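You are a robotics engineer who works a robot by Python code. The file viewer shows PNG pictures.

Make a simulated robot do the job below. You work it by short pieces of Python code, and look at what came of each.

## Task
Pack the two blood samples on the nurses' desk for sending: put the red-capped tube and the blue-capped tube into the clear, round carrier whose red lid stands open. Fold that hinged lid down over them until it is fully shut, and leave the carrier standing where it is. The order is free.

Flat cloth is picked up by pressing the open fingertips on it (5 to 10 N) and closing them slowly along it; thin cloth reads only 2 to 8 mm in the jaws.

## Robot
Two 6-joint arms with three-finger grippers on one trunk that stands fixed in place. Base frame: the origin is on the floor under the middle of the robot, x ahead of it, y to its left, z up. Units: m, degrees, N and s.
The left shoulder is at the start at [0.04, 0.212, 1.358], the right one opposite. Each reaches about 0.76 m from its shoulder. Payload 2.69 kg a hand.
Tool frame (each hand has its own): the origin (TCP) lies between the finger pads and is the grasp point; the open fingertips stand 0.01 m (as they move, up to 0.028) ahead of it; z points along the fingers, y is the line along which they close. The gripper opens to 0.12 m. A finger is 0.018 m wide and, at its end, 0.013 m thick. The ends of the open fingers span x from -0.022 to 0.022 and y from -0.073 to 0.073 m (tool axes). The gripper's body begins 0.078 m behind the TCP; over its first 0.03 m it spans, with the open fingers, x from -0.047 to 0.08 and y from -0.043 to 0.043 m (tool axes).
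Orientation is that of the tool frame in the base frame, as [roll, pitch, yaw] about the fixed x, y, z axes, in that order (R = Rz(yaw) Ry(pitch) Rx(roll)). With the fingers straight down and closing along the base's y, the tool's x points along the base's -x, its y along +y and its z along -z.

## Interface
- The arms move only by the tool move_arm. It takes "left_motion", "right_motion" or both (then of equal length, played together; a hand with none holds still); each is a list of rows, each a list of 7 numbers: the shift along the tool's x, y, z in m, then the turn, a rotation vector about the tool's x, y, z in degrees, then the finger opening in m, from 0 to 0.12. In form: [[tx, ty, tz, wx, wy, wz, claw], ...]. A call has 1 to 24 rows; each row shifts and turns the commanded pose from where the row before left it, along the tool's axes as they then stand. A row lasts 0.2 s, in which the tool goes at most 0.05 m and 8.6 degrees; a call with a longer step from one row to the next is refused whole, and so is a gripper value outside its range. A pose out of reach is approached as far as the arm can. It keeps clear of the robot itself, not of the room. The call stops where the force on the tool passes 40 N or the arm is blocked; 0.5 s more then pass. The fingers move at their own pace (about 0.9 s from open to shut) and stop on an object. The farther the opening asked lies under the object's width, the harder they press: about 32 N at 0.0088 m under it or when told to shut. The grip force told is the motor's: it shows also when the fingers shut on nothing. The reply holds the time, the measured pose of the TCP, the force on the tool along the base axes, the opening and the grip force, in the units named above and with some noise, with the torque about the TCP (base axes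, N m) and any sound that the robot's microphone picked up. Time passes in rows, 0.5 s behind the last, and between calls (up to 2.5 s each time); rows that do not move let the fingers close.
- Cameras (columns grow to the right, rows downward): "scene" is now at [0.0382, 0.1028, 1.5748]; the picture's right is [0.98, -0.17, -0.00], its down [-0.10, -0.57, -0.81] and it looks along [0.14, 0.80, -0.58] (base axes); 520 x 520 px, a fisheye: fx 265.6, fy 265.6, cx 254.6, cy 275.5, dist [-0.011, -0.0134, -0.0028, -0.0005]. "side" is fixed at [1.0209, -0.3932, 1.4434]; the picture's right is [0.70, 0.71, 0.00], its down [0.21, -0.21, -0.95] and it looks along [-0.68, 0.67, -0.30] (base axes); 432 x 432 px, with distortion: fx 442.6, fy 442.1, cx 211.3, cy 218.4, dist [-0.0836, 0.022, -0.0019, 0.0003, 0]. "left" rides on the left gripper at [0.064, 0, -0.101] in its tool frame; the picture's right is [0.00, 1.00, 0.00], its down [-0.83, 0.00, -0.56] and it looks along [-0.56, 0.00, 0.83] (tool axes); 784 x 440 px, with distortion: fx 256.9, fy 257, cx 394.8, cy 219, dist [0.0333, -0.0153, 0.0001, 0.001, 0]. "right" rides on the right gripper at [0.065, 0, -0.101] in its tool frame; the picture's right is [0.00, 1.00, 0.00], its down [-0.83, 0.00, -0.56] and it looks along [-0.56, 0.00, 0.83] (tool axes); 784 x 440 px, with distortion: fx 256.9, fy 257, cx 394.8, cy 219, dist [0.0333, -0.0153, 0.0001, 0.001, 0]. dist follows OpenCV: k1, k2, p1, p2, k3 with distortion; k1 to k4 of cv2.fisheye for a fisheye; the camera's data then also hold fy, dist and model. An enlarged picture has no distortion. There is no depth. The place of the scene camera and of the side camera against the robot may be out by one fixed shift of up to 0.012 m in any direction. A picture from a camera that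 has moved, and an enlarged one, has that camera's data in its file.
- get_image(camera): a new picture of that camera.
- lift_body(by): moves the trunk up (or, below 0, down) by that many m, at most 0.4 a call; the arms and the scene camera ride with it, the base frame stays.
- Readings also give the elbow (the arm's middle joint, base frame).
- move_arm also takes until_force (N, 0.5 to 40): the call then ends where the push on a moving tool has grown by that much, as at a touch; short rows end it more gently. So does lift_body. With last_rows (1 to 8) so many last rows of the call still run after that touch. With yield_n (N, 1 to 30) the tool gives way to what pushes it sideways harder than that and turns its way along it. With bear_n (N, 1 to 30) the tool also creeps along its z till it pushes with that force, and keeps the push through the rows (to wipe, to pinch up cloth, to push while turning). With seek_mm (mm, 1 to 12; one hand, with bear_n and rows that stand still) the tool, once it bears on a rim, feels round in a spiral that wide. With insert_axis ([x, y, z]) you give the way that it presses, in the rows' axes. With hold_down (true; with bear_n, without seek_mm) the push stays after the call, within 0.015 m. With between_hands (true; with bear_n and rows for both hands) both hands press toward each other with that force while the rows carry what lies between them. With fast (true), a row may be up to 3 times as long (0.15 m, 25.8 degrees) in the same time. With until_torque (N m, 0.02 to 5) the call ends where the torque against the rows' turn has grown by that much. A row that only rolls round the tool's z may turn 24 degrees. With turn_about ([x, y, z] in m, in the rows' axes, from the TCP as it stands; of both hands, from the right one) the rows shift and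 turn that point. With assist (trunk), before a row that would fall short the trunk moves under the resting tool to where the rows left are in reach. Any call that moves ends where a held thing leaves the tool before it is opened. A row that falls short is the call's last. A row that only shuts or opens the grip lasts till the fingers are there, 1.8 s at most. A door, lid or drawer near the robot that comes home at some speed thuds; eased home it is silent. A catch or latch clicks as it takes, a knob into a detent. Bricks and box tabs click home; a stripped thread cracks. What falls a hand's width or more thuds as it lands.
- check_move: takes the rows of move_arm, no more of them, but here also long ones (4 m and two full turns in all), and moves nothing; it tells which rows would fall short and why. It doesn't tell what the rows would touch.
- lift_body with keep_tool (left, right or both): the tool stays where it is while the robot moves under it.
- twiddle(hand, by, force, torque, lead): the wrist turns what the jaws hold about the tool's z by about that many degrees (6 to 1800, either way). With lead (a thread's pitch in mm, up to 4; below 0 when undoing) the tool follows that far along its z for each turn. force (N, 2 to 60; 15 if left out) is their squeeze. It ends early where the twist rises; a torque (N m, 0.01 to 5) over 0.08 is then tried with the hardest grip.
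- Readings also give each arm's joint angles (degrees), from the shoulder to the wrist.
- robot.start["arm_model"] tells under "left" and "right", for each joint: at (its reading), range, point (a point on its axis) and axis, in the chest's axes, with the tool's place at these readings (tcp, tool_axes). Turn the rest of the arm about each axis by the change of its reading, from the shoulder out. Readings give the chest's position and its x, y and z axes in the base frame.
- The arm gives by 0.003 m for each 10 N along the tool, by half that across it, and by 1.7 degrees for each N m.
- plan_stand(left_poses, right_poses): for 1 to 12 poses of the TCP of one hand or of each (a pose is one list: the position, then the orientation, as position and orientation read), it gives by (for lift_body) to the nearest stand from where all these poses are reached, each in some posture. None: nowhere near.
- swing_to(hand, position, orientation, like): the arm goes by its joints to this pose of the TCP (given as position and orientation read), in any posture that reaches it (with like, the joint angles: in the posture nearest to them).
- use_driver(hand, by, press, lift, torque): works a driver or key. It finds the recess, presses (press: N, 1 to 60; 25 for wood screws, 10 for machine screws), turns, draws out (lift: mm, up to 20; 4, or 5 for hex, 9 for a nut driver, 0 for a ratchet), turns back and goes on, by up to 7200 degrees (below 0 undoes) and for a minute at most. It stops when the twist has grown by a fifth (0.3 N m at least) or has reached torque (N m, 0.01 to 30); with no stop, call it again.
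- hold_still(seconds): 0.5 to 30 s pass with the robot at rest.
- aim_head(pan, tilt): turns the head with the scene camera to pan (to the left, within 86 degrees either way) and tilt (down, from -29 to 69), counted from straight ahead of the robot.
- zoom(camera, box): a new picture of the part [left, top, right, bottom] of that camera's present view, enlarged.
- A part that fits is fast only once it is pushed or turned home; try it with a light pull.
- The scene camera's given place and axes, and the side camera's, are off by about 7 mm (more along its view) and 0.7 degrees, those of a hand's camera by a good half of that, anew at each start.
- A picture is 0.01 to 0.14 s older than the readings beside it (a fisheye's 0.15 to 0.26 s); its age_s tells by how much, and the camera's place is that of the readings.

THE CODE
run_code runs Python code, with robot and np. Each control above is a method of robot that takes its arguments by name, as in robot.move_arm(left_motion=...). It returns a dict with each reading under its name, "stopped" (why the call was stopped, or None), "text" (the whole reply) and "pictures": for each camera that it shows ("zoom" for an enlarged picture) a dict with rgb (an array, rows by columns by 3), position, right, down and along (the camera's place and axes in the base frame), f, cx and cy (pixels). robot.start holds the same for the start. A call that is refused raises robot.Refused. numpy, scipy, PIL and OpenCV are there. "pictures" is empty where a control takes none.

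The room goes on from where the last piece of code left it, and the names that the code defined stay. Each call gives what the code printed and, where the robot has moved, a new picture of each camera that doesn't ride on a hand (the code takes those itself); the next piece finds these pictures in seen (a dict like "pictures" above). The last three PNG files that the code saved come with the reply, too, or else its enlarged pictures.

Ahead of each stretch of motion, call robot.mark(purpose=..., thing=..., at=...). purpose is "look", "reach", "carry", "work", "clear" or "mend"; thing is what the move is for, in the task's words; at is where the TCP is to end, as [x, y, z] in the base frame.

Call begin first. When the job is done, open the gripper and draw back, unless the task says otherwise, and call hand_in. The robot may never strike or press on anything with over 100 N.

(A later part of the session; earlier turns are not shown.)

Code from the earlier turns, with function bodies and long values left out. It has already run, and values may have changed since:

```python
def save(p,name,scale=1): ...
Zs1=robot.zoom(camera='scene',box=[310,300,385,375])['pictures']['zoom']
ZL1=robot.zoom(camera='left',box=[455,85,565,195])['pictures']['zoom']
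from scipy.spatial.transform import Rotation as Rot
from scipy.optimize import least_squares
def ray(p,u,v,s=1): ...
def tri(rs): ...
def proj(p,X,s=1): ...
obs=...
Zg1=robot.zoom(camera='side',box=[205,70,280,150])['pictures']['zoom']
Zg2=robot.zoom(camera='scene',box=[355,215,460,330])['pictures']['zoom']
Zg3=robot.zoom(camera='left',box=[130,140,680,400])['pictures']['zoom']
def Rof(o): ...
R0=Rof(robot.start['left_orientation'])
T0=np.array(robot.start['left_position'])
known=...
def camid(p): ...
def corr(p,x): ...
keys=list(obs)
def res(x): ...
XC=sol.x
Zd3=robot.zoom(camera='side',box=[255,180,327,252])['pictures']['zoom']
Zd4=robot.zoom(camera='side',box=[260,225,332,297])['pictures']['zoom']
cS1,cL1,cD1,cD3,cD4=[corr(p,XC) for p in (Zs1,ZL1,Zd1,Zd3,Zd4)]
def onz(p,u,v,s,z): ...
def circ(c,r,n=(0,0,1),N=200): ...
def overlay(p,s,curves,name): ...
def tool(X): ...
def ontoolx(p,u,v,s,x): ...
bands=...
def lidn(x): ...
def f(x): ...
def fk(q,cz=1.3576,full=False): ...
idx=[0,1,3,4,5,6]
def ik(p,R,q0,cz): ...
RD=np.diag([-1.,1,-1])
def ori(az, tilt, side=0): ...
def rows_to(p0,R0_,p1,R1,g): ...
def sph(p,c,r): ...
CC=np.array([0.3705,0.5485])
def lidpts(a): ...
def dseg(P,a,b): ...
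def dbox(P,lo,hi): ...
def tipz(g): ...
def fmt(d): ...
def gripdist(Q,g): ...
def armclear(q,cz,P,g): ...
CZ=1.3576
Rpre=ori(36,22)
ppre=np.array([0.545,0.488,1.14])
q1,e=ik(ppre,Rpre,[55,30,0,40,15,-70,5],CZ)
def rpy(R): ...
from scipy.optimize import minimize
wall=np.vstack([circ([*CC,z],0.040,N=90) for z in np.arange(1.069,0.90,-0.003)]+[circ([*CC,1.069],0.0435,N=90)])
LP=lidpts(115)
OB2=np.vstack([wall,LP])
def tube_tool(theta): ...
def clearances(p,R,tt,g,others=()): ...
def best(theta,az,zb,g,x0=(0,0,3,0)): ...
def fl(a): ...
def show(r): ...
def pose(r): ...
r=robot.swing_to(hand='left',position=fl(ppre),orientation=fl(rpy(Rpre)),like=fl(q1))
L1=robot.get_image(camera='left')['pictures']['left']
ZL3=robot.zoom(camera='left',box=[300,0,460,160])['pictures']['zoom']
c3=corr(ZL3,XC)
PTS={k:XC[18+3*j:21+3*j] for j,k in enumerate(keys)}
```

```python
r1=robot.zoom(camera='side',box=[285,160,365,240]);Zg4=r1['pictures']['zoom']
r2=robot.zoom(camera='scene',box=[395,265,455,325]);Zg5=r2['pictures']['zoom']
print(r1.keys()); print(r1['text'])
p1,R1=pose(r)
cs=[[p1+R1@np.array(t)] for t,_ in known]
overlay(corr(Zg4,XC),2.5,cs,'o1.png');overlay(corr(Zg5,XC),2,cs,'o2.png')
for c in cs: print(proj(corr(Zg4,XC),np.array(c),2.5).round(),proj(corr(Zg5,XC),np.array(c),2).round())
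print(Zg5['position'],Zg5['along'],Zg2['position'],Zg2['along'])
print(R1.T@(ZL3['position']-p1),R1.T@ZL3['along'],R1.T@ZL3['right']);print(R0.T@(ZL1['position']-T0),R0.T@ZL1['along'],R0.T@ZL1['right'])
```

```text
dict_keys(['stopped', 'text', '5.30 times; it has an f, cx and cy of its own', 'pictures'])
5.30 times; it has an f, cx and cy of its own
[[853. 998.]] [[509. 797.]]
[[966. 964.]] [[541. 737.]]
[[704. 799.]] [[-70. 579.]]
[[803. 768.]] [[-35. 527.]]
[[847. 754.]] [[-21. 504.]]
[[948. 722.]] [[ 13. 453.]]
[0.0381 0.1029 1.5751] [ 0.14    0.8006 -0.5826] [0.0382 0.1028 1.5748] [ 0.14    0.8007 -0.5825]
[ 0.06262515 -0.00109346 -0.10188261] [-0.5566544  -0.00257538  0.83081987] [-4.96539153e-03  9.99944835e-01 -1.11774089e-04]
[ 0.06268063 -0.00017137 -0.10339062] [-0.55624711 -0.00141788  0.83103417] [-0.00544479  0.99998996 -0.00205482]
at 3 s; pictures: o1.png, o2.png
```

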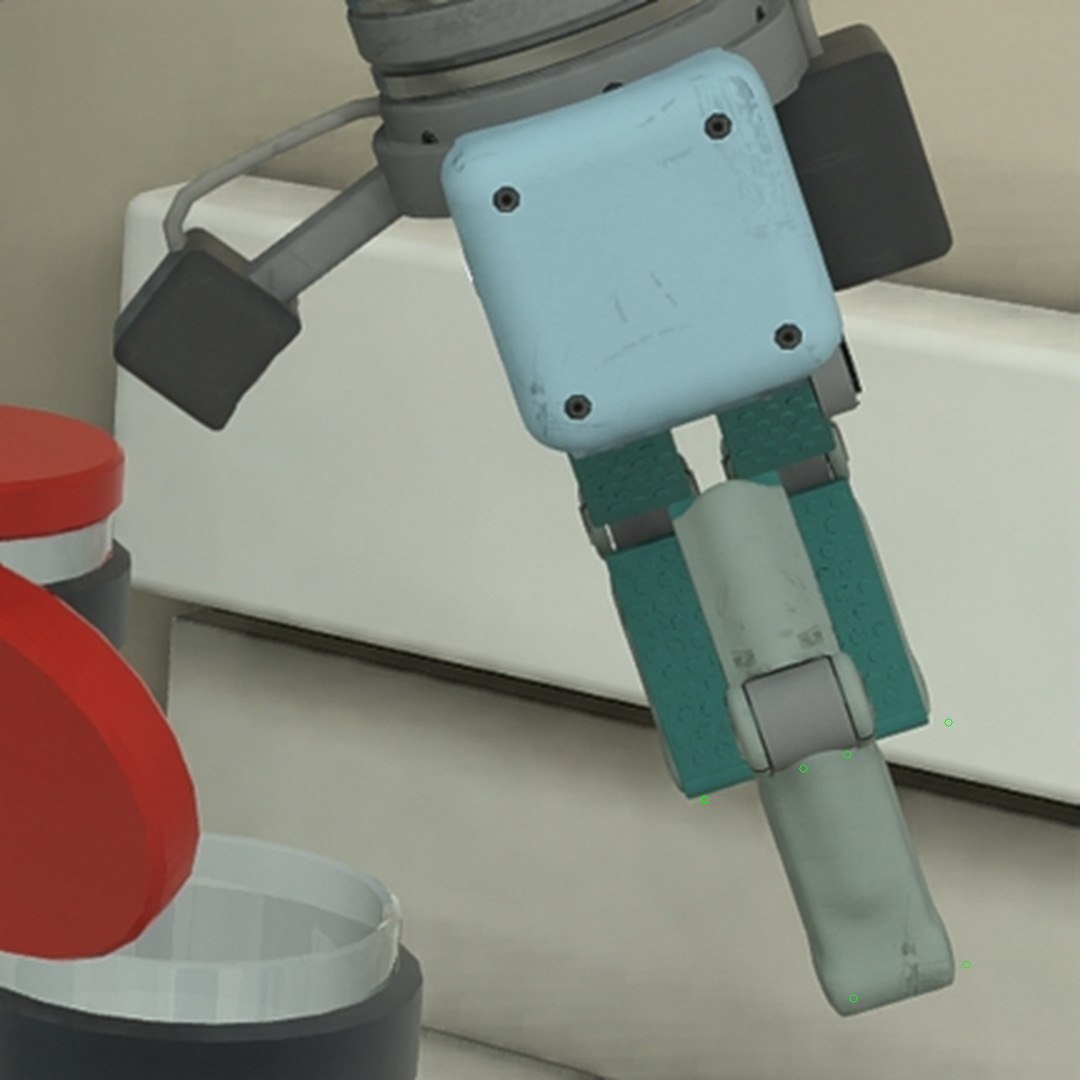

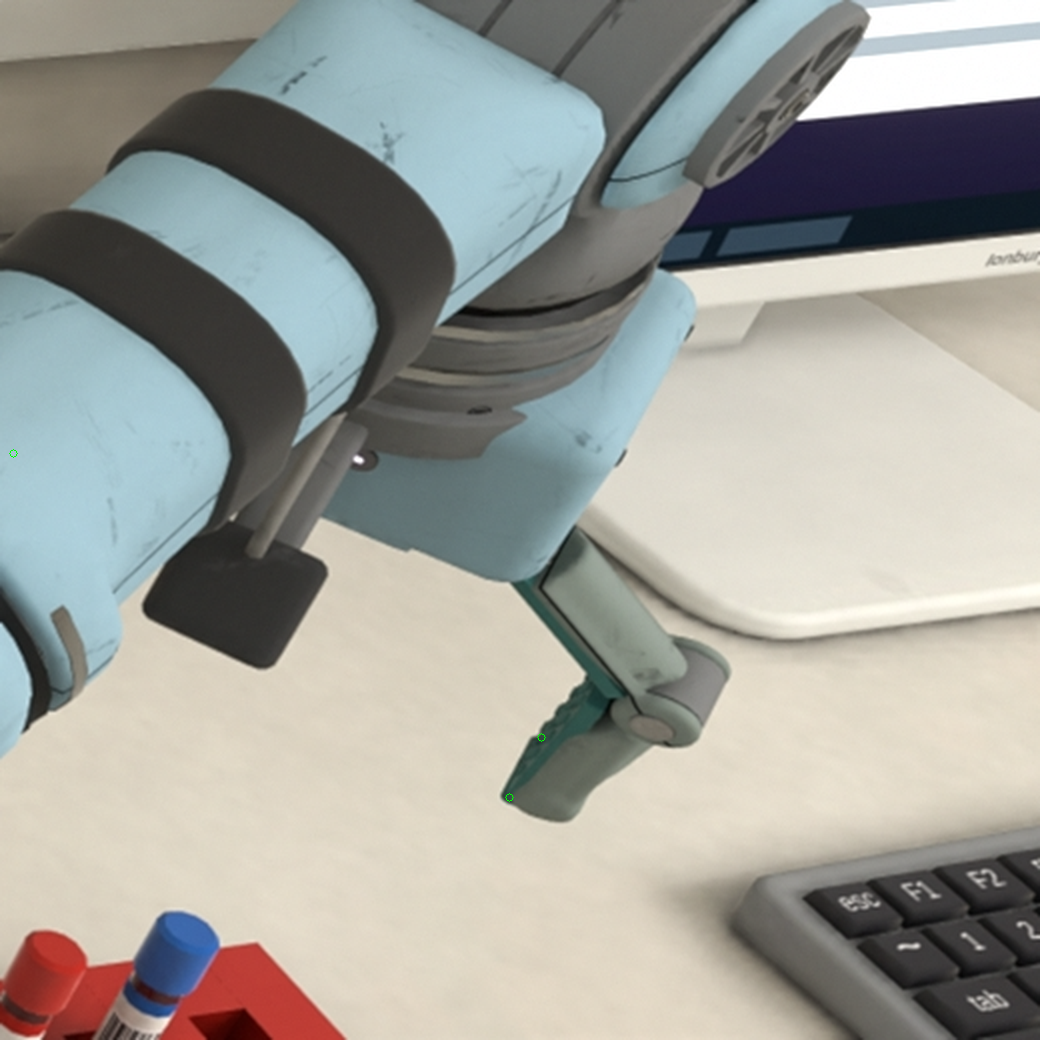

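```python
POSES=[(T0,R0),(p1,R1)]
CAMPOSE=[ZL1,ZL3]
# world observations: name -> [(pic,u,v,s,pose index or None)]
WO={k:[(p,u,v,s,0) for p,u,v,s in o] for k,o in obs.items()}
for k,uv in {'t--':(794,86),'t-+':(1091,335),'t+-':(433,730),'t++':(681,856),'b-+':(1066,209),'red':(843,556),'blue':(712,735)}.items(): WO[k].append((ZL3,*uv,2,1))
TP={f'pad{i}':(np.array(t),0.0005,[(p,u,v,s,0) for p,u,v,s in ob]) for i,(t,ob) in enumerate(known)}
TP['pad0'][2].append((Zg5,503,797,2,1));TP['pad1'][2].append((Zg5,533,738,2,1));TP['pad2'][2].append((Zg4,688,797,2.5,1));TP['pad5'][2].append((Zg4,928,722,2.5,1))
TP['s1']=(np.array([.017,-.0425,-.127]),0.002,[(Zg1,266,91,2.5,0),(Zg2,655,242,2,0),(Zg4,506,199,2.5,1)])
TP['s2']=(np.array([-.017,-.0425,-.127]),0.002,[(Zg1,418,89,2.5,0),(Zg2,825,230,2,0),(Zg4,718,126,2.5,1)])
TP['s3']=(np.array([.017,-.0425,-.091]),0.002,[(Zg1,265,321,2.5,0),(Zg2,563,421,2,0),(Zg4,578,407,2.5,1)])
TP['s4']=(np.array([-.017,-.0425,-.091]),0.002,[(Zg1,415,324,2.5,0),(Zg2,722,407,2,0),(Zg4,788,336,2.5,1)])
TP['Tkn']=(np.array([.01,-.072,-.04]),0.003,[(Zg3,132,414,2,0),(Zg2,599,735,2,0),(Zg5,651,729,2,1)])
TP['Akn']=(np.array([.0246,.0707,-.042]),0.003,[(Zg3,1417,313,2,0),(Zg2,116,357,2,0)])
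TP['Ab']=(np.array([.022,.031,-.08]),0.003,[(Zg3,1218,693,2,0),(Zg2,274,295,2,0)])
M0=np.array([0.0627,-0.0006,-0.1026]);MB=Rot.from_matrix(R0.T@np.stack([ZL1['right'],ZL1['down'],ZL1['along']],1)).as_matrix()
def campose_to_tool(p):
    B=Rot.from_matrix(np.stack([p['right'],p['down'],p['along']],1)).as_matrix();R=B@MB.T;return p['position']-R@M0,R
def handcam(p,P,R,x):
    q=dict(p);q['position']=P+R@M0;q['right'],q['down'],q['along']=(R@MB).T
    B=R@MB;d=x[12:18];q['position']=q['position']+B@d[:3];q['right'],q['down'],q['along']=(B@Rot.from_rotvec(d[3:]).as_matrix()).T
    return q
def bundle(verbose=True):
    wk=list(WO);tk=list(TP);n=len(POSES)
    def unpack(x):
        ps=[(P+x[18+6*i:21+6*i],R@Rot.from_rotvec(x[21+6*i:24+6*i]).as_matrix()) for i,(P,R) in enumerate(POSES)]
        W=x[18+6*n:18+6*n+3*len(wk)].reshape(-1,3);Tt=x[18+6*n+3*len(wk):].reshape(-1,3);return ps,W,Tt
    def res(x):
        ps,W,Tt=unpack(x)
        r=list(x[:18]/np.array([.008,.008,.012,.01,.01,.01]*2+[.003,.003,.005,.005,.005,.005]))
        r+=list(x[18:18+6*n]/np.tile([.0008]*3+[.002]*3,n))
        def rr(X,p,u,v,s,i,w=1):
            c=handcam(p,*ps[i],x) if camid(p)==2 else corr(p,x)
            o,d=ray(c,u,v,s);return list(np.cross(X-o,d)/(0.0003+0.0006*np.linalg.norm(X-o))/w)
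        for k,X in zip(wk,W):
            for ob in WO[k]: r+=rr(X,*ob,w=3 if k=='tab' else 1)
        for k,t in zip(tk,Tt):
            r+=list((t-TP[k][0])/TP[k][1])
            for ob in TP[k][2]: P,R=ps[ob[4]];r+=rr(P+R@t,*ob)
        return np.array(r)
    x0=np.concatenate([XC[:18],np.zeros(6*n)]+[PTS[k] for k in wk]+[TP[k][0] for k in tk])
    s=least_squares(res,x0);ps,W,Tt=unpack(s.x);sd=np.sqrt(np.diag(np.linalg.inv(s.jac.T@s.jac)))
    print('cost',s.cost)
    for i in range(3+n): print((s.x[6*i:6*i+3]*1000).round(1),np.degrees(s.x[6*i+3:6*i+6]).round(2))
    for j,k in enumerate(wk): print(k,W[j].round(4),sd[18+6*n+3*j:21+6*n+3*j].round(4))
    return s.x[:18],ps,dict(zip(wk,W)),dict(zip(tk,Tt))
XC,PS,PTS,TT=bundle()
print({k:v.round(4) for k,v in TT.items()})
def fitcar():
    global cS1,cL1,cD3,cD4
    cS1,cD3,cD4=[corr(p,XC) for p in (Zs1,Zd3,Zd4)];cL1=handcam(ZL1,*PS[0],XC)
    bb=[(c,b[1],b[2]) for c,b in zip((cS1,cL1,cD3),bands)]
    def f(x):
        r=[]
        for p,s,pts in bb:
            P=proj(p,circ(x[:3],x[3],N=3000),s)
            for u,v in pts:
                X=onz(p,u,v,s,x[2]);r.append(np.min(np.linalg.norm(P-[u,v],axis=1))*np.sign(np.linalg.norm(X[:2]-x[:2])-x[3]))
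        return r
    s2=least_squares(f,[0.37,0.548,1.057,0.048],diff_step=1e-3);print('band',s2.x.round(4),np.round(s2.fun,1));return s2.x
B=fitcar()
```

```text
cost 13.25722204601222
[-0.2  2.4  7. ] [ 0.12 -0.5  -0.07]
[1.9 0.4 3.7] [-0.15  0.26 -0.46]
[ 1.9 -3.9 -6.9] [0.09 0.15 0.18]
[0.7 0.1 0.1] [-0.09 -0.08  0.04]
[-0.7 -0.1 -0. ] [ 0.04  0.07 -0.01]
t-- [0.5322 0.4706 0.9484] [0.0011 0.0011 0.0015]
t-+ [0.5323 0.5311 0.9483] [0.0011 0.0012 0.0016]
t+- [0.6728 0.4706 0.9487] [0.0014 0.0012 0.0015]
t++ [0.6728 0.5313 0.9486] [0.0014 0.0013 0.0016]
b-- [0.5327 0.4706 0.8989] [0.0013 0.0012 0.0017]
b-+ [0.5319 0.5308 0.8999] [0.0014 0.0014 0.0025]
b+- [0.6727 0.4706 0.8992] [0.0015 0.0014 0.0017]
red [0.5623 0.5005 1.0029] [0.0011 0.001  0.0014]
blue [0.6022 0.5009 1.0026] [0.0012 0.0011 0.0014]
tab [0.3719 0.454  1.1702] [0.0017 0.0017 0.0024]
{'pad0': array([ 0.0088, -0.0604,  0.0099]), 'pad1': array([-0.0088, -0.0601,  0.0102]), 'pad2': array([0.0218, 0.0601, 0.0099]), 'pad3': array([0.0042, 0.0602, 0.01  ]), 'pad4': array([-0.0042,  0.0601,  0.01  ]), 'pad5': array([-0.022 ,  0.0603,  0.01  ]), 's1': array([ 0.0175, -0.0426, -0.1272]), 's2': array([-0.0166, -0.0427, -0.1272]), 's3': array([ 0.0173, -0.0425, -0.0913]), 's4': array([-0.0165, -0.0426, -0.0913]), 'Tkn': array([ 0.0101, -0.0728, -0.04  ]), 'Akn': array([ 0.0249,  0.0705, -0.0427]), 'Ab': array([ 0.0214,  0.0311, -0.0803])}
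band [0.372  0.55   1.0552 0.0484] [-0.9  5.2  7.4  6.1 -2.3  6.   1.7 -1.7 -6.  -2.5  0.6 -2.3 -3.5 -5.1
 -1.6 -1.1 -3.2  0.4  4.2]
at 3 s; pictures: none, as the robot has not moved
```

```python
from scipy.interpolate import PchipInterpolator
CC=np.array([0.372,0.550]);H=np.array([0.372,0.5037,1.0725])
carpts=np.vstack([circ([*CC,z],r_,N=72) for z in np.linspace(0.9,1.069,24) for r_ in (0.040,0.0435)])
LP=lidpts(115);OB=np.vstack([LP,carpts])
wall=np.vstack([circ([*CC,z],0.040,N=90) for z in np.arange(1.069,0.90,-0.003)]+[circ([*CC,1.069],0.0435,N=90)]);OB2=np.vstack([wall,LP])
def angs(R):
    a=Rot.from_matrix(R@RD.T).as_euler('ZXY',degrees=True);return np.array([a[0],-a[2],a[1]])
def state(r): 
    p,R=pose(r);return np.concatenate([p,angs(R)])
def path(keys_):
    # keys_: list of (row index, [x,y,z,az,tilt,side], gap)
    t=[k[0] for k in keys_];V=np.array([list(k[1])+[k[2]] for k in keys_])
    t2=[t[0]-1]+t+[t[-1]+1];V2=np.vstack([V[0],V,V[-1]])
    return PchipInterpolator(t2,V2)(np.arange(t[0],t[-1]+1))
def mkrows(S):
    rows=[fl(rows_to(a[:3],ori(*a[3:6]),b[:3],ori(*b[3:6]),min(max(b[6],0),0.12))) for a,b in zip(S[:-1],S[1:])]
    A=np.array(rows);print('rows',len(rows),'max step',np.linalg.norm(A[:,:3],axis=1).max().round(4),np.linalg.norm(A[:,3:6],axis=1).max().round(1));return rows
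def sim(S,q,cz,obst,every=2,tt=None):
    q=np.array(q)
    for i,s in enumerate(S):
        q,e=ik(s[:3],ori(*s[3:6]),q,cz)
        if i%every==0 or i==len(S)-1 or e>0.5:
            c=armclear(q,cz,obst,max(s[6],0.014) if tt is not None else s[6])
            if tt is not None:
                R=ori(*s[3:6]);c['tube']=dseg(obst,s[:3]+R@tt[0],s[:3]+R@tt[1]).min()-0.007
            print(i,s[:3].round(3),s[3:6].round(0),q[idx].round(0),round(e,1),fmt(c))
Rg=ori(34,21);pg=PTS['red']+[0,0,-0.007]-0.018*Rg[:,2]
CMD=np.concatenate([ppre,[36,22,0]])
S=path([(0,CMD,0.12),(6,[*(pg+[-0.002,-0.001,0.04]),34,21,0],0.04),(11,[*pg,34,21,0],0.04)])
rows=mkrows(S);sim(S,r['left_joint angles'],CZ,OB)
ck=robot.check_move(left_motion=rows);print(ck['text'])
if 'fall short' not in ck['text'] or 'no row' in ck['text'].lower():
    robot.mark(purpose='reach',thing='red-capped tube',at=fl(pg))
    r=robot.move_arm(left_motion=rows);show(r);CMD=S[-1,:6];print(CMD,state(r))
    ZL4=robot.zoom(camera='left',box=[290,110,490,250])['pictures']['zoom']
    Zd5=robot.zoom(camera='side',box=[305,225,395,315])['pictures']['zoom']
    save(ZL4,'a.png',2);save(Zd5,'b.png',2.5)
```

```text
rows 11 max step 0.0198 0.5
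0 [0.545 0.488 1.14 ] [36. 22.  0.] [ 59.  31.  57.  11. -98.  16.] 0.0 {'up': 98, 'fore': 66, 'wrist': 111, 'body': 61, 'fing': 81}
2 [0.547 0.49  1.122] [35. 22.  0.] [ 58.  31.  55.  11. -94.  15.] 0.0 {'up': 97, 'fore': 59, 'wrist': 101, 'body': 58, 'fing': 78}
4 [0.552 0.494 1.084] [35. 21.  0.] [ 57.  30.  48.  12. -87.  13.] 0.0 {'up': 96, 'fore': 46, 'wrist': 87, 'body': 45, 'fing': 79}
6 [0.555 0.496 1.053] [34. 21.  0.] [ 57.  29.  40.  11. -80.  12.] 0.0 {'up': 97, 'fore': 40, 'wrist': 72, 'body': 41, 'fing': 77}
8 [0.556 0.497 1.031] [34. 21.  0.] [ 58.  28.  34.  11. -74.  11.] 0.0 {'up': 98, 'fore': 34, 'wrist': 64, 'body': 40, 'fing': 78}
10 [0.557 0.497 1.015] [34. 21.  0.] [ 59.  28.  28.  10. -69.  10.] 0.0 {'up': 100, 'fore': 28, 'wrist': 59, 'body': 40, 'fing': 82}
11 [0.557 0.497 1.013] [34. 21.  0.] [ 59.  28.  27.  10. -68.  10.] 0.0 {'up': 101, 'fore': 28, 'wrist': 59, 'body': 41, 'fing': 83}
every row is in reach
{'stopped': None, 'time': 5.7, 'left_position': [0.5562, 0.4967, 1.0129], 'left_orientation': [179.8, 21.2, -146.4], 'left_wrist_force': [0.4, -0.3, -0.3], 'left_wrist_torque': [0.02, 0.02, 0.03], 'left_finger_gap': 0.0406, 'left_gripper_force': 0.1, 'left_joint angles': [58.2, 27.7, 0.0, 28.8, 10.3, -69.3, 10.4], 'chest position': [0.0004, 0.0004, 1.3579]}
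  > left joints allow a turn about the tool's z of: [180.0, -160.0]
[ 0.55691122  0.49692013  1.01270546 34.         21.          0.        ] [ 0.5562      0.4967      1.0129     33.67232517 21.20011769  0.18646471]
at 6 s; pictures: scene, side, a.png, b.png
```

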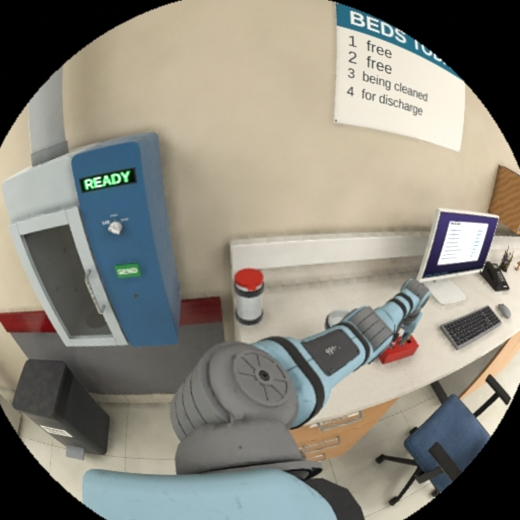

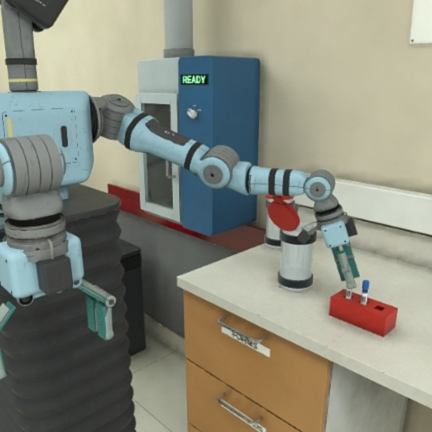

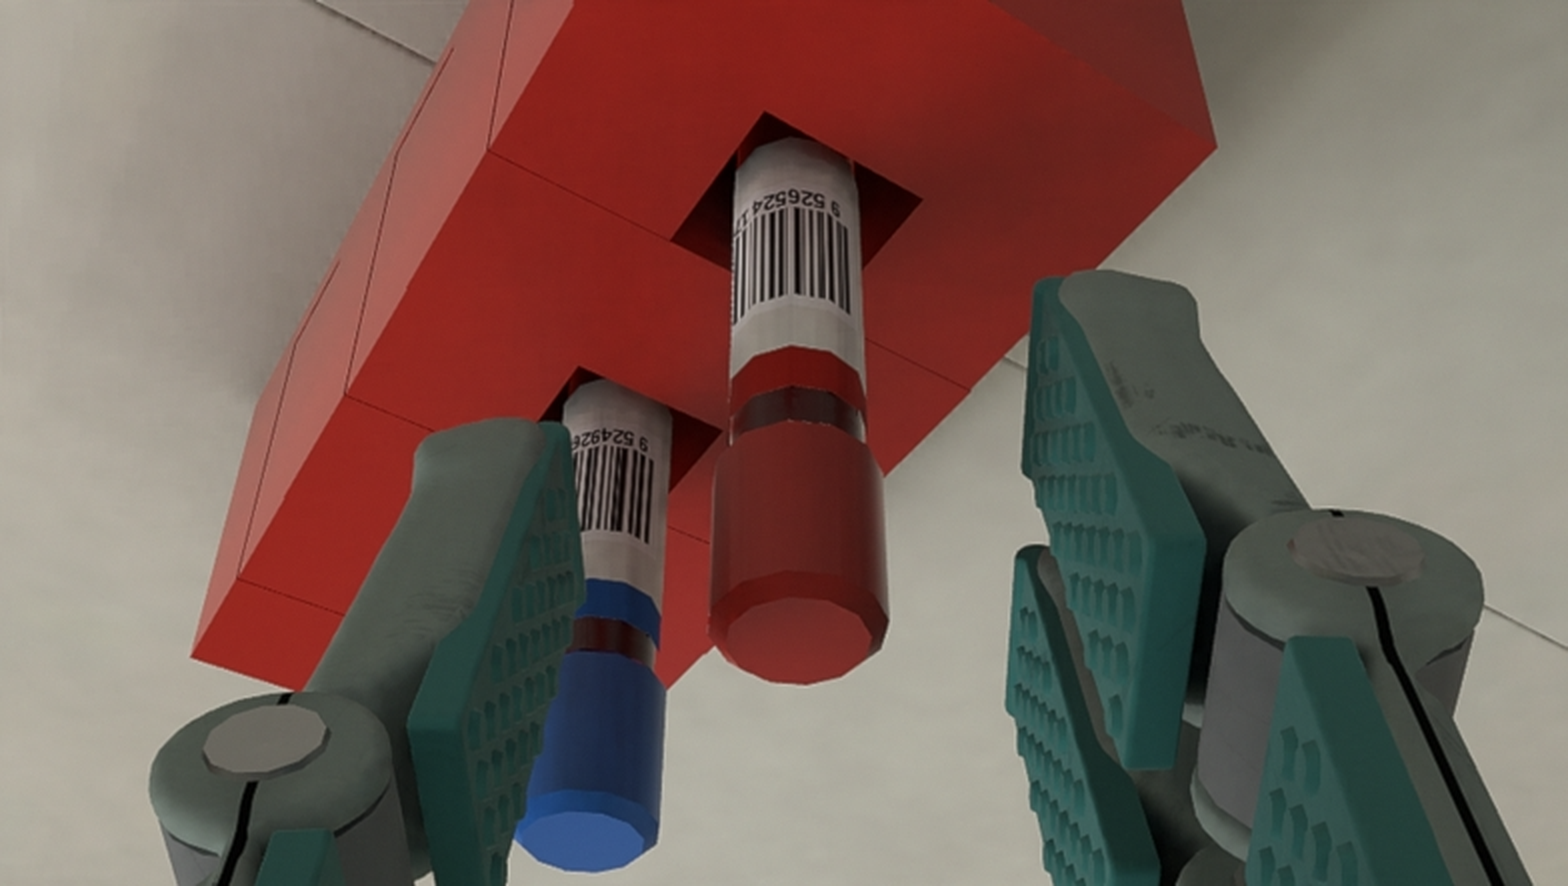

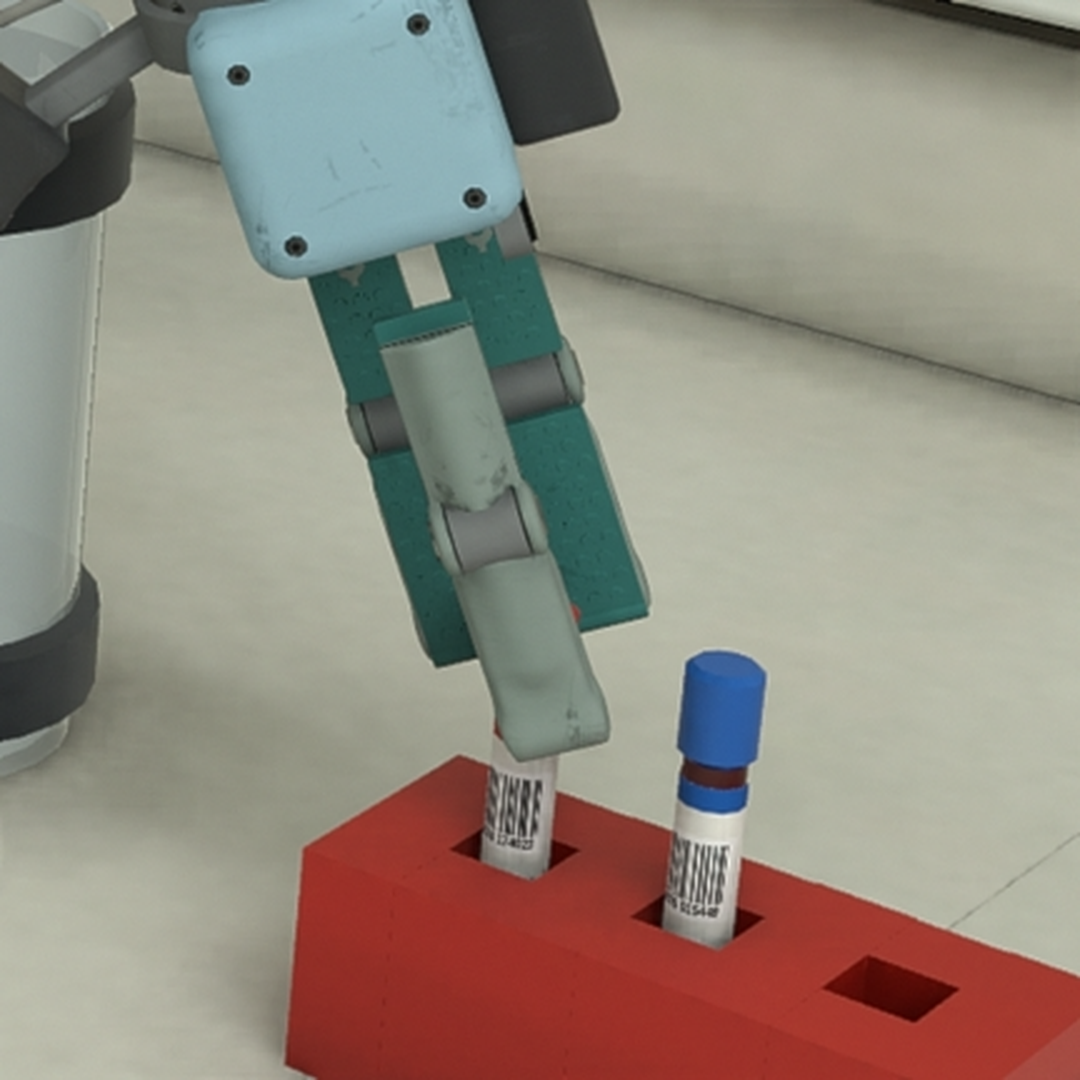

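```python
POSES.append(pose(r))
for k,uv in {'t-+':(1217,147),'t+-':(191,657),'red':(799,640),'blue':(583,841)}.items(): WO[k].append((ZL4,*uv,2,2))
for k,uv in {'s1':(238,75),'s2':(418,24),'s3':(295,246),'s4':(475,198)}.items(): TP[k][2].append((Zd5,*uv,2.5,2))
TP['gA']=(np.array([.022,.0203,.027]),np.array([.0005,.0005,.005]),[(ZL4,1036,281,2,2),(Zd5,437,667,2.5,2)])
TP['gB']=(np.array([-.022,.0203,.027]),np.array([.0005,.0005,.005]),[(ZL4,1006,708,2,2),(Zd5,648,615,2.5,2)])
XC,PS,PTS,TT=bundle();print(TT['gA'],TT['gB']);B=fitcar()
ct=PS[2][1].T@(PTS['red']-PS[2][0]);print('cap top in tool',ct)
if abs(ct[0]+0.0025)<0.003 and abs(ct[1])<0.002:
    r=robot.move_arm(left_motion=[[0,0,0,0,0,0,0.011],[0,0,0,0,0,0,0.011]]);show(r)
    ZL5=robot.zoom(camera='left',box=[290,110,490,250])['pictures']['zoom']
    Zd6=robot.zoom(camera='side',box=[305,225,395,315])['pictures']['zoom']
    save(ZL5,'a.png',2);save(Zd6,'b.png',2.5)
```

```text
cost 14.821842750083993
[0.5 3.4 8.2] [ 0.19 -0.53 -0.07]
[1.9 0.5 3.8] [-0.13  0.27 -0.45]
[ 1.9 -3.9 -6.9] [0.09 0.14 0.18]
[0.8 0.1 0.2] [-0.1  -0.08  0.05]
[-0.9 -0.1  0.2] [ 0.03  0.05 -0.01]
[ 0.1  0.  -0.3] [ 0.02  0.02 -0.02]
t-- [0.5319 0.4705 0.9491] [0.0009 0.0008 0.0012]
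t-+ [0.532 0.531 0.949] [0.0008 0.0009 0.0012]
t+- [0.6724 0.4705 0.9492] [0.0011 0.0009 0.0011]
t++ [0.6723 0.5311 0.9493] [0.0011 0.001  0.0012]
b-- [0.5324 0.4705 0.8997] [0.001  0.001  0.0013]
b-+ [0.5317 0.5307 0.9005] [0.0012 0.0012 0.0023]
b+- [0.6723 0.4705 0.8999] [0.0012 0.0011 0.0014]
red [0.5619 0.5004 1.0037] [0.0009 0.0008 0.001 ]
blue [0.6017 0.5006 1.0036] [0.0009 0.0008 0.001 ]
tab [0.3718 0.454  1.1706] [0.0016 0.0016 0.0024]
[0.02181835 0.02034557 0.02784811] [-0.02191567  0.02034342  0.02782838]
band [0.3719 0.5498 1.0558 0.0484] [-0.6  5.5  7.6  6.2 -2.1  5.8  1.5 -1.8 -6.1 -2.6  0.8 -2.2 -3.5 -5.3
 -1.6 -1.1 -3.3  0.2  4.2]
cap top in tool [-2.98864206e-03 -9.42201331e-06  1.07452388e-02]
{'stopped': None, 'time': 6.8, 'left_position': [0.5567, 0.4963, 1.0117], 'left_orientation': [179.9, 21.2, -146.4], 'left_wrist_force': [0.0, -0.8, 0.3], 'left_wrist_torque': [0.01, -0.01, 0.01], 'left_finger_gap': 0.0157, 'left_gripper_force': 12.0, 'left_joint angles': [58.3, 27.7, 0.0, 28.6, 10.3, -69.1, 10.3], 'chest position': [0.0003, 0.0004, 1.3579]}
  > left joints allow a turn about the tool's z of: [180.0, -160.0]
at 7 s; pictures: scene, side, a.png, b.png
```

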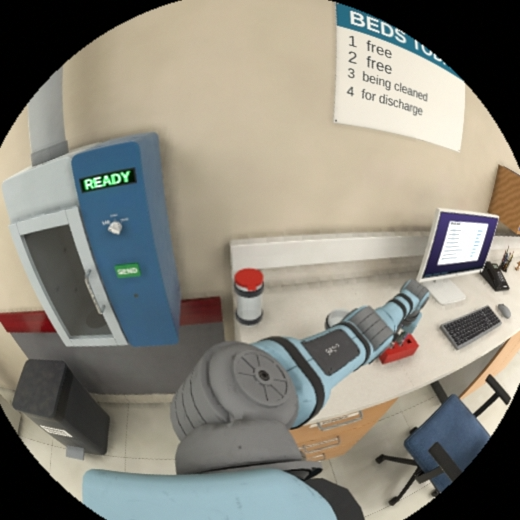

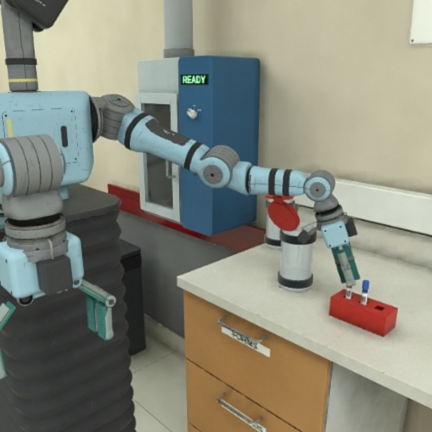

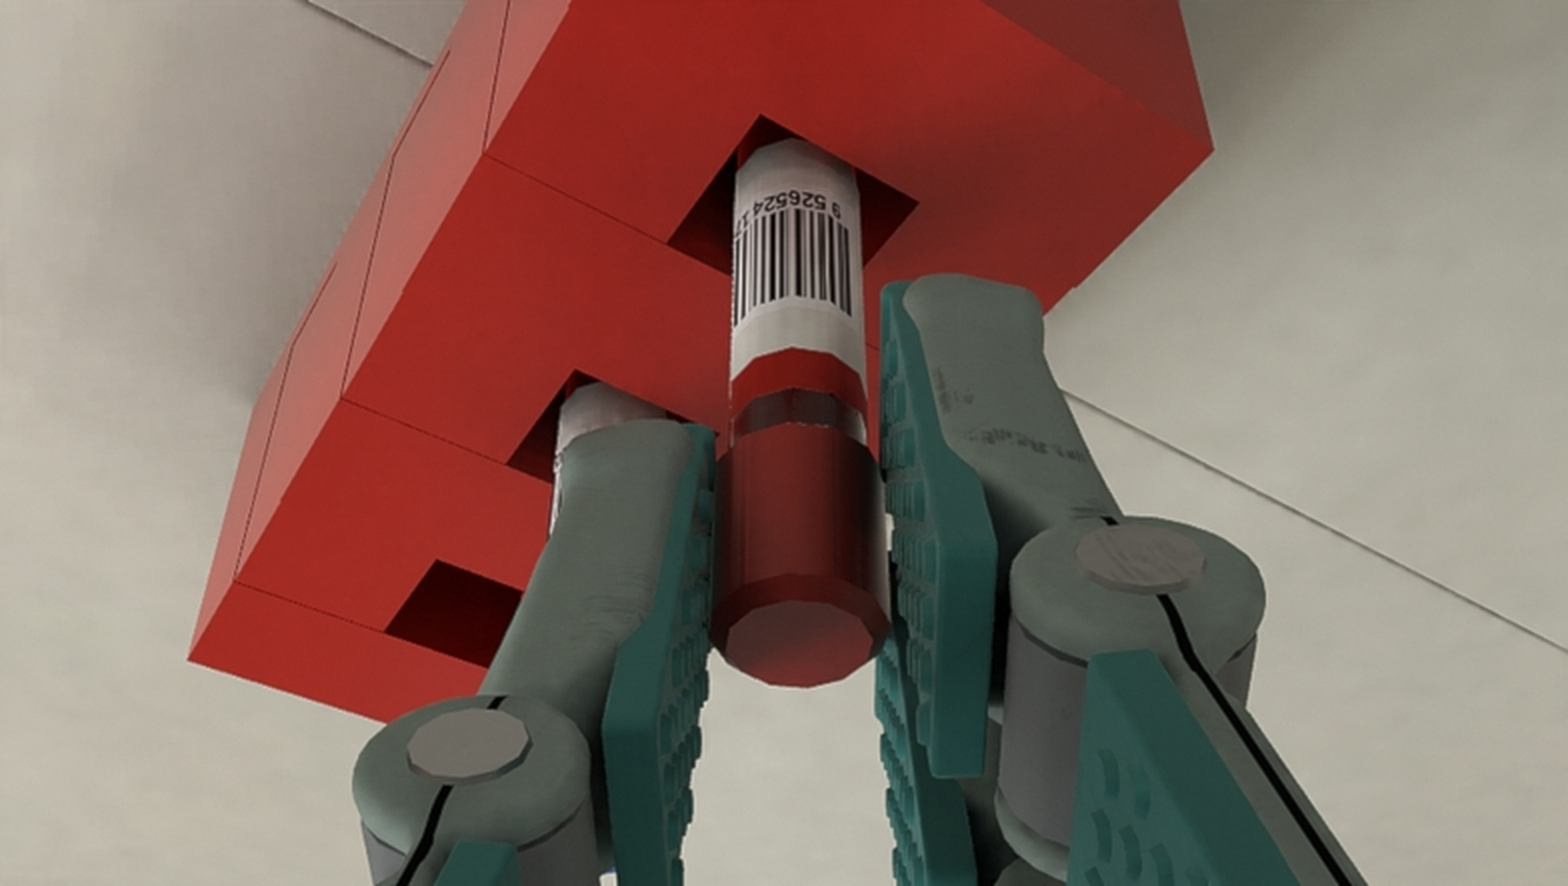

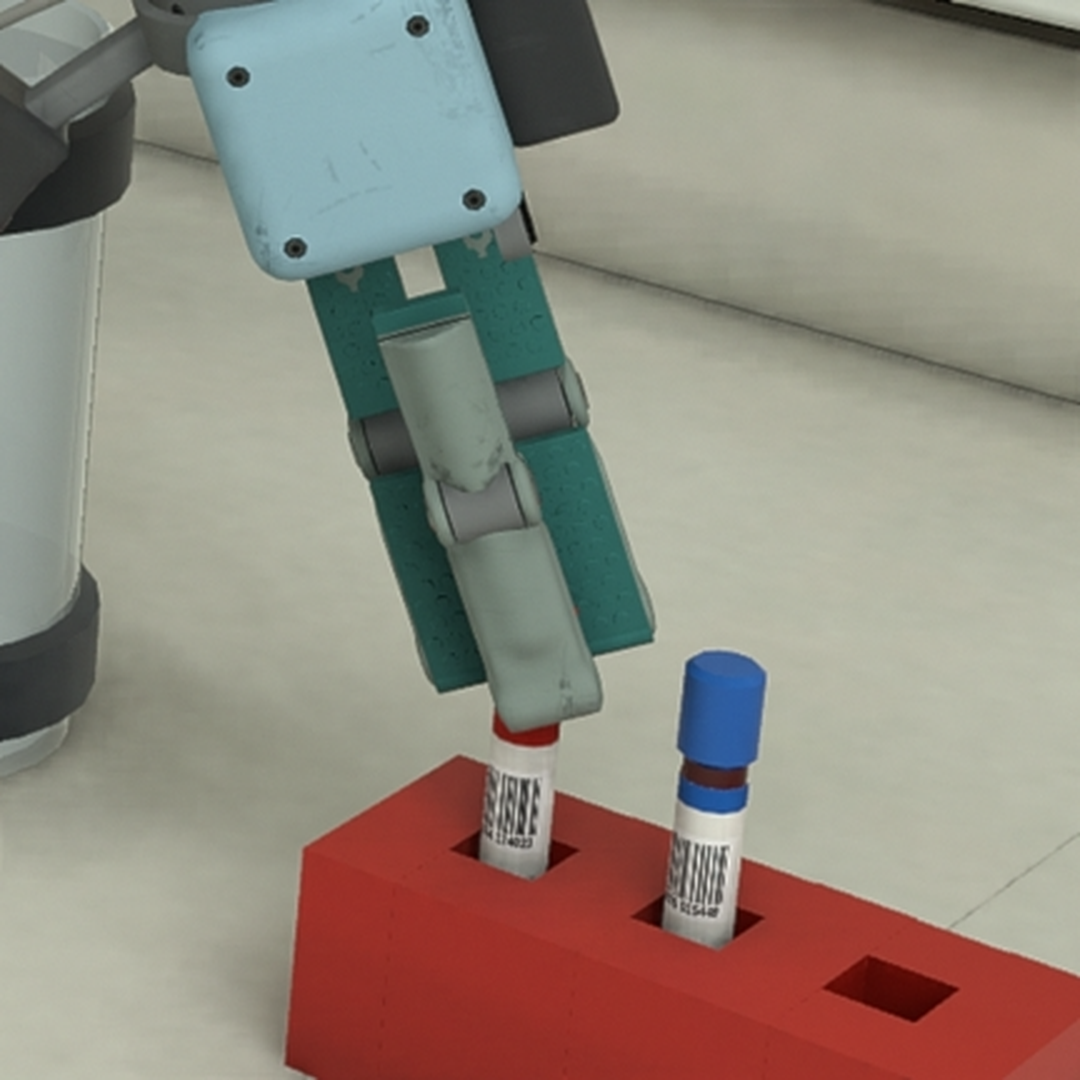

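```python
d=ori(0,21.2).T@np.array([0,0,-1.]);ttR=(ct,ct+0.102*d)
S=path([(0,CMD,0.011),(1,CMD+[0,0,.008,0,0,0],0.011),(4,CMD+[0,0,.068,0,0,0],0.011),(8,[0.52,0.522,1.17,25,21,0],0.011),(11,[0.445,0.546,1.202,10,19,0],0.011),(14,[0.386,0.548,1.199,2,16,0],0.011),(16,[0.376,0.548,1.185,0,14,0],0.011)])
rows=mkrows(S);sim(S,r['left_joint angles'],CZ,OB,1,ttR)
ck=robot.check_move(left_motion=rows);print(ck['text'])
```

```text
rows 16 max step 0.0322 5.8
0 [0.557 0.497 1.013] [34. 21.  0.] [ 59.  28.  27.  10. -68.  10.] 0.0 {'up': 101, 'fore': 28, 'wrist': 59, 'body': 41, 'fing': 83, 'tube': 146}
1 [0.557 0.497 1.021] [34. 21.  0.] [ 59.  28.  30.  10. -71.  11.] 0.0 {'up': 100, 'fore': 30, 'wrist': 61, 'body': 40, 'fing': 81, 'tube': 146}
2 [0.557 0.497 1.036] [34. 21.  0.] [ 58.  28.  35.  11. -75.  11.] 0.0 {'up': 99, 'fore': 37, 'wrist': 66, 'body': 40, 'fing': 79, 'tube': 146}
3 [0.557 0.497 1.058] [34. 21.  0.] [ 58.  29.  39.  11. -80.  11.] 0.0 {'up': 98, 'fore': 43, 'wrist': 76, 'body': 43, 'fing': 80, 'tube': 146}
4 [0.557 0.497 1.081] [34. 21.  0.] [ 60.  29.  42.  11. -84.  12.] 0.0 {'up': 99, 'fore': 50, 'wrist': 89, 'body': 46, 'fing': 84, 'tube': 144}
5 [0.554 0.5   1.104] [33. 21.  0.] [ 60.  31.  46.  11. -88.  10.] 0.0 {'up': 100, 'fore': 56, 'wrist': 98, 'body': 48, 'fing': 91, 'tube': 137}
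6 [0.545 0.506 1.129] [31. 21.  0.] [ 61.  33.  50.  14. -93.   8.] 0.0 {'up': 100, 'fore': 63, 'wrist': 105, 'body': 52, 'fing': 95, 'tube': 129}
7 [0.534 0.514 1.152] [28. 21.  0.] [ 61.  35.  54.  17. -98.   5.] 0.0 {'up': 101, 'fore': 70, 'wrist': 115, 'body': 51, 'fing': 96, 'tube': 119}
8 [0.52  0.522 1.17 ] [25. 21.  0.] [  61.   38.   57.   20. -101.    1.] 0.0 {'up': 104, 'fore': 78, 'wrist': 123, 'body': 58, 'fing': 97, 'tube': 105}
9 [0.499 0.531 1.185] [20. 21.  0.] [  59.   43.   62.   26. -105.   -2.] 0.0 {'up': 110, 'fore': 88, 'wrist': 130, 'body': 66, 'fing': 91, 'tube': 83}
10 [0.471 0.541 1.197] [15. 20.  0.] [  57.   48.   66.   34. -109.   -6.] 0.0 {'up': 123, 'fore': 106, 'wrist': 140, 'body': 86, 'fing': 84, 'tube': 55}
11 [0.445 0.546 1.202] [10. 19.  0.] [  53.   54.   71.   43. -111.   -8.] 0.0 {'up': 141, 'fore': 125, 'wrist': 146, 'body': 101, 'fing': 71, 'tube': 32}
12 [0.422 0.547 1.202] [ 7. 18.  0.] [  47.   59.   75.   51. -111.   -8.] 0.0 {'up': 164, 'fore': 146, 'wrist': 148, 'body': 103, 'fing': 61, 'tube': 16}
13 [0.4   0.548 1.201] [ 4. 17.  0.] [  42.   65.   79.   60. -109.   -7.] 0.0 {'up': 190, 'fore': 169, 'wrist': 149, 'body': 104, 'fing': 58, 'tube': 18}
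14 [0.386 0.548 1.199] [ 2. 16.  0.] [  37.   69.   81.   65. -108.   -7.] 0.0 {'up': 207, 'fore': 185, 'wrist': 150, 'body': 106, 'fing': 58, 'tube': 28}
15 [0.379 0.548 1.192] [ 1. 15.  0.] [  35.   70.   81.   67. -107.   -8.] 0.0 {'up': 213, 'fore': 190, 'wrist': 145, 'body': 102, 'fing': 55, 'tube': 32}
16 [0.376 0.548 1.185] [ 0. 14.  0.] [  33.   70.   81.   68. -106.   -9.] 0.0 {'up': 216, 'fore': 190, 'wrist': 140, 'body': 98, 'fing': 52, 'tube': 30}
every row is in reach
at 7 s; pictures: scene, side
```

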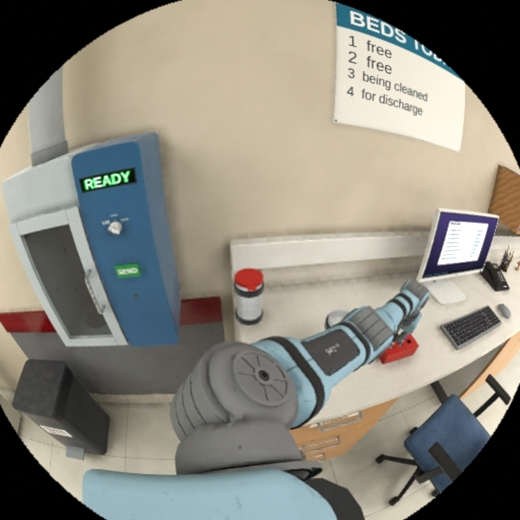

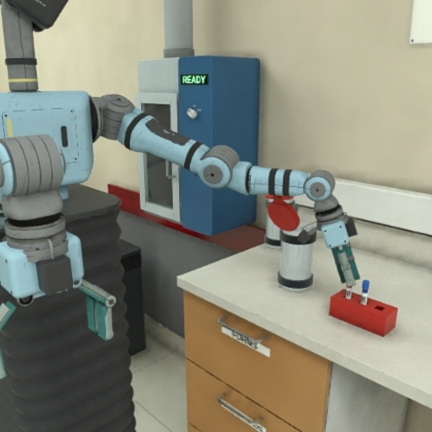

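```python
robot.mark(purpose='carry',thing='red-capped tube',at=[0.374,0.547,1.02])
r=robot.move_arm(left_motion=rows);show(r);CMD=S[-1,:6];print(CMD,state(r))
ZL6=robot.zoom(camera='left',box=[250,10,540,230])['pictures']['zoom']
Zd7=robot.zoom(camera='side',box=[240,125,360,245])['pictures']['zoom']
Zs7=robot.zoom(camera='scene',box=[305,250,405,350])['pictures']['zoom']
p,R=pose(r)
cur=[circ([*CC,1.069],0.040),circ([*CC,1.069],0.0435),circ([*CC,1.0558],0.0484),[p+R@ttR[0],p+R@ttR[1]]]
overlay(handcam(ZL6,p,R,XC),2,cur,'o1.png');overlay(corr(Zd7,XC),2.5,cur,'o2.png');overlay(corr(Zs7,XC),2,cur,'o3.png')
```

```text
{'stopped': None, 'time': 10.4, 'left_position': [0.3761, 0.5494, 1.1857], 'left_orientation': [179.9, 14.2, -180.0], 'left_wrist_force': [0.5, -0.4, -0.7], 'left_wrist_torque': [0.0, -0.01, 0.0], 'left_finger_gap': 0.0157, 'left_gripper_force': 11.7, 'left_joint angles': [32.2, 71.1, 0.0, 81.7, 68.7, -105.1, -8.2], 'chest position': [0.0002, 0.0006, 1.3579]}
  > left joints allow a turn about the tool's z of: [160.0, -180.0]
[ 0.376  0.548  1.185  0.    14.     0.   ] [ 0.3761      0.5494      1.1857      0.02453076 14.20002075  0.09694453]
at 10 s; pictures: scene, side, o1.png, o2.png, o3.png
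```

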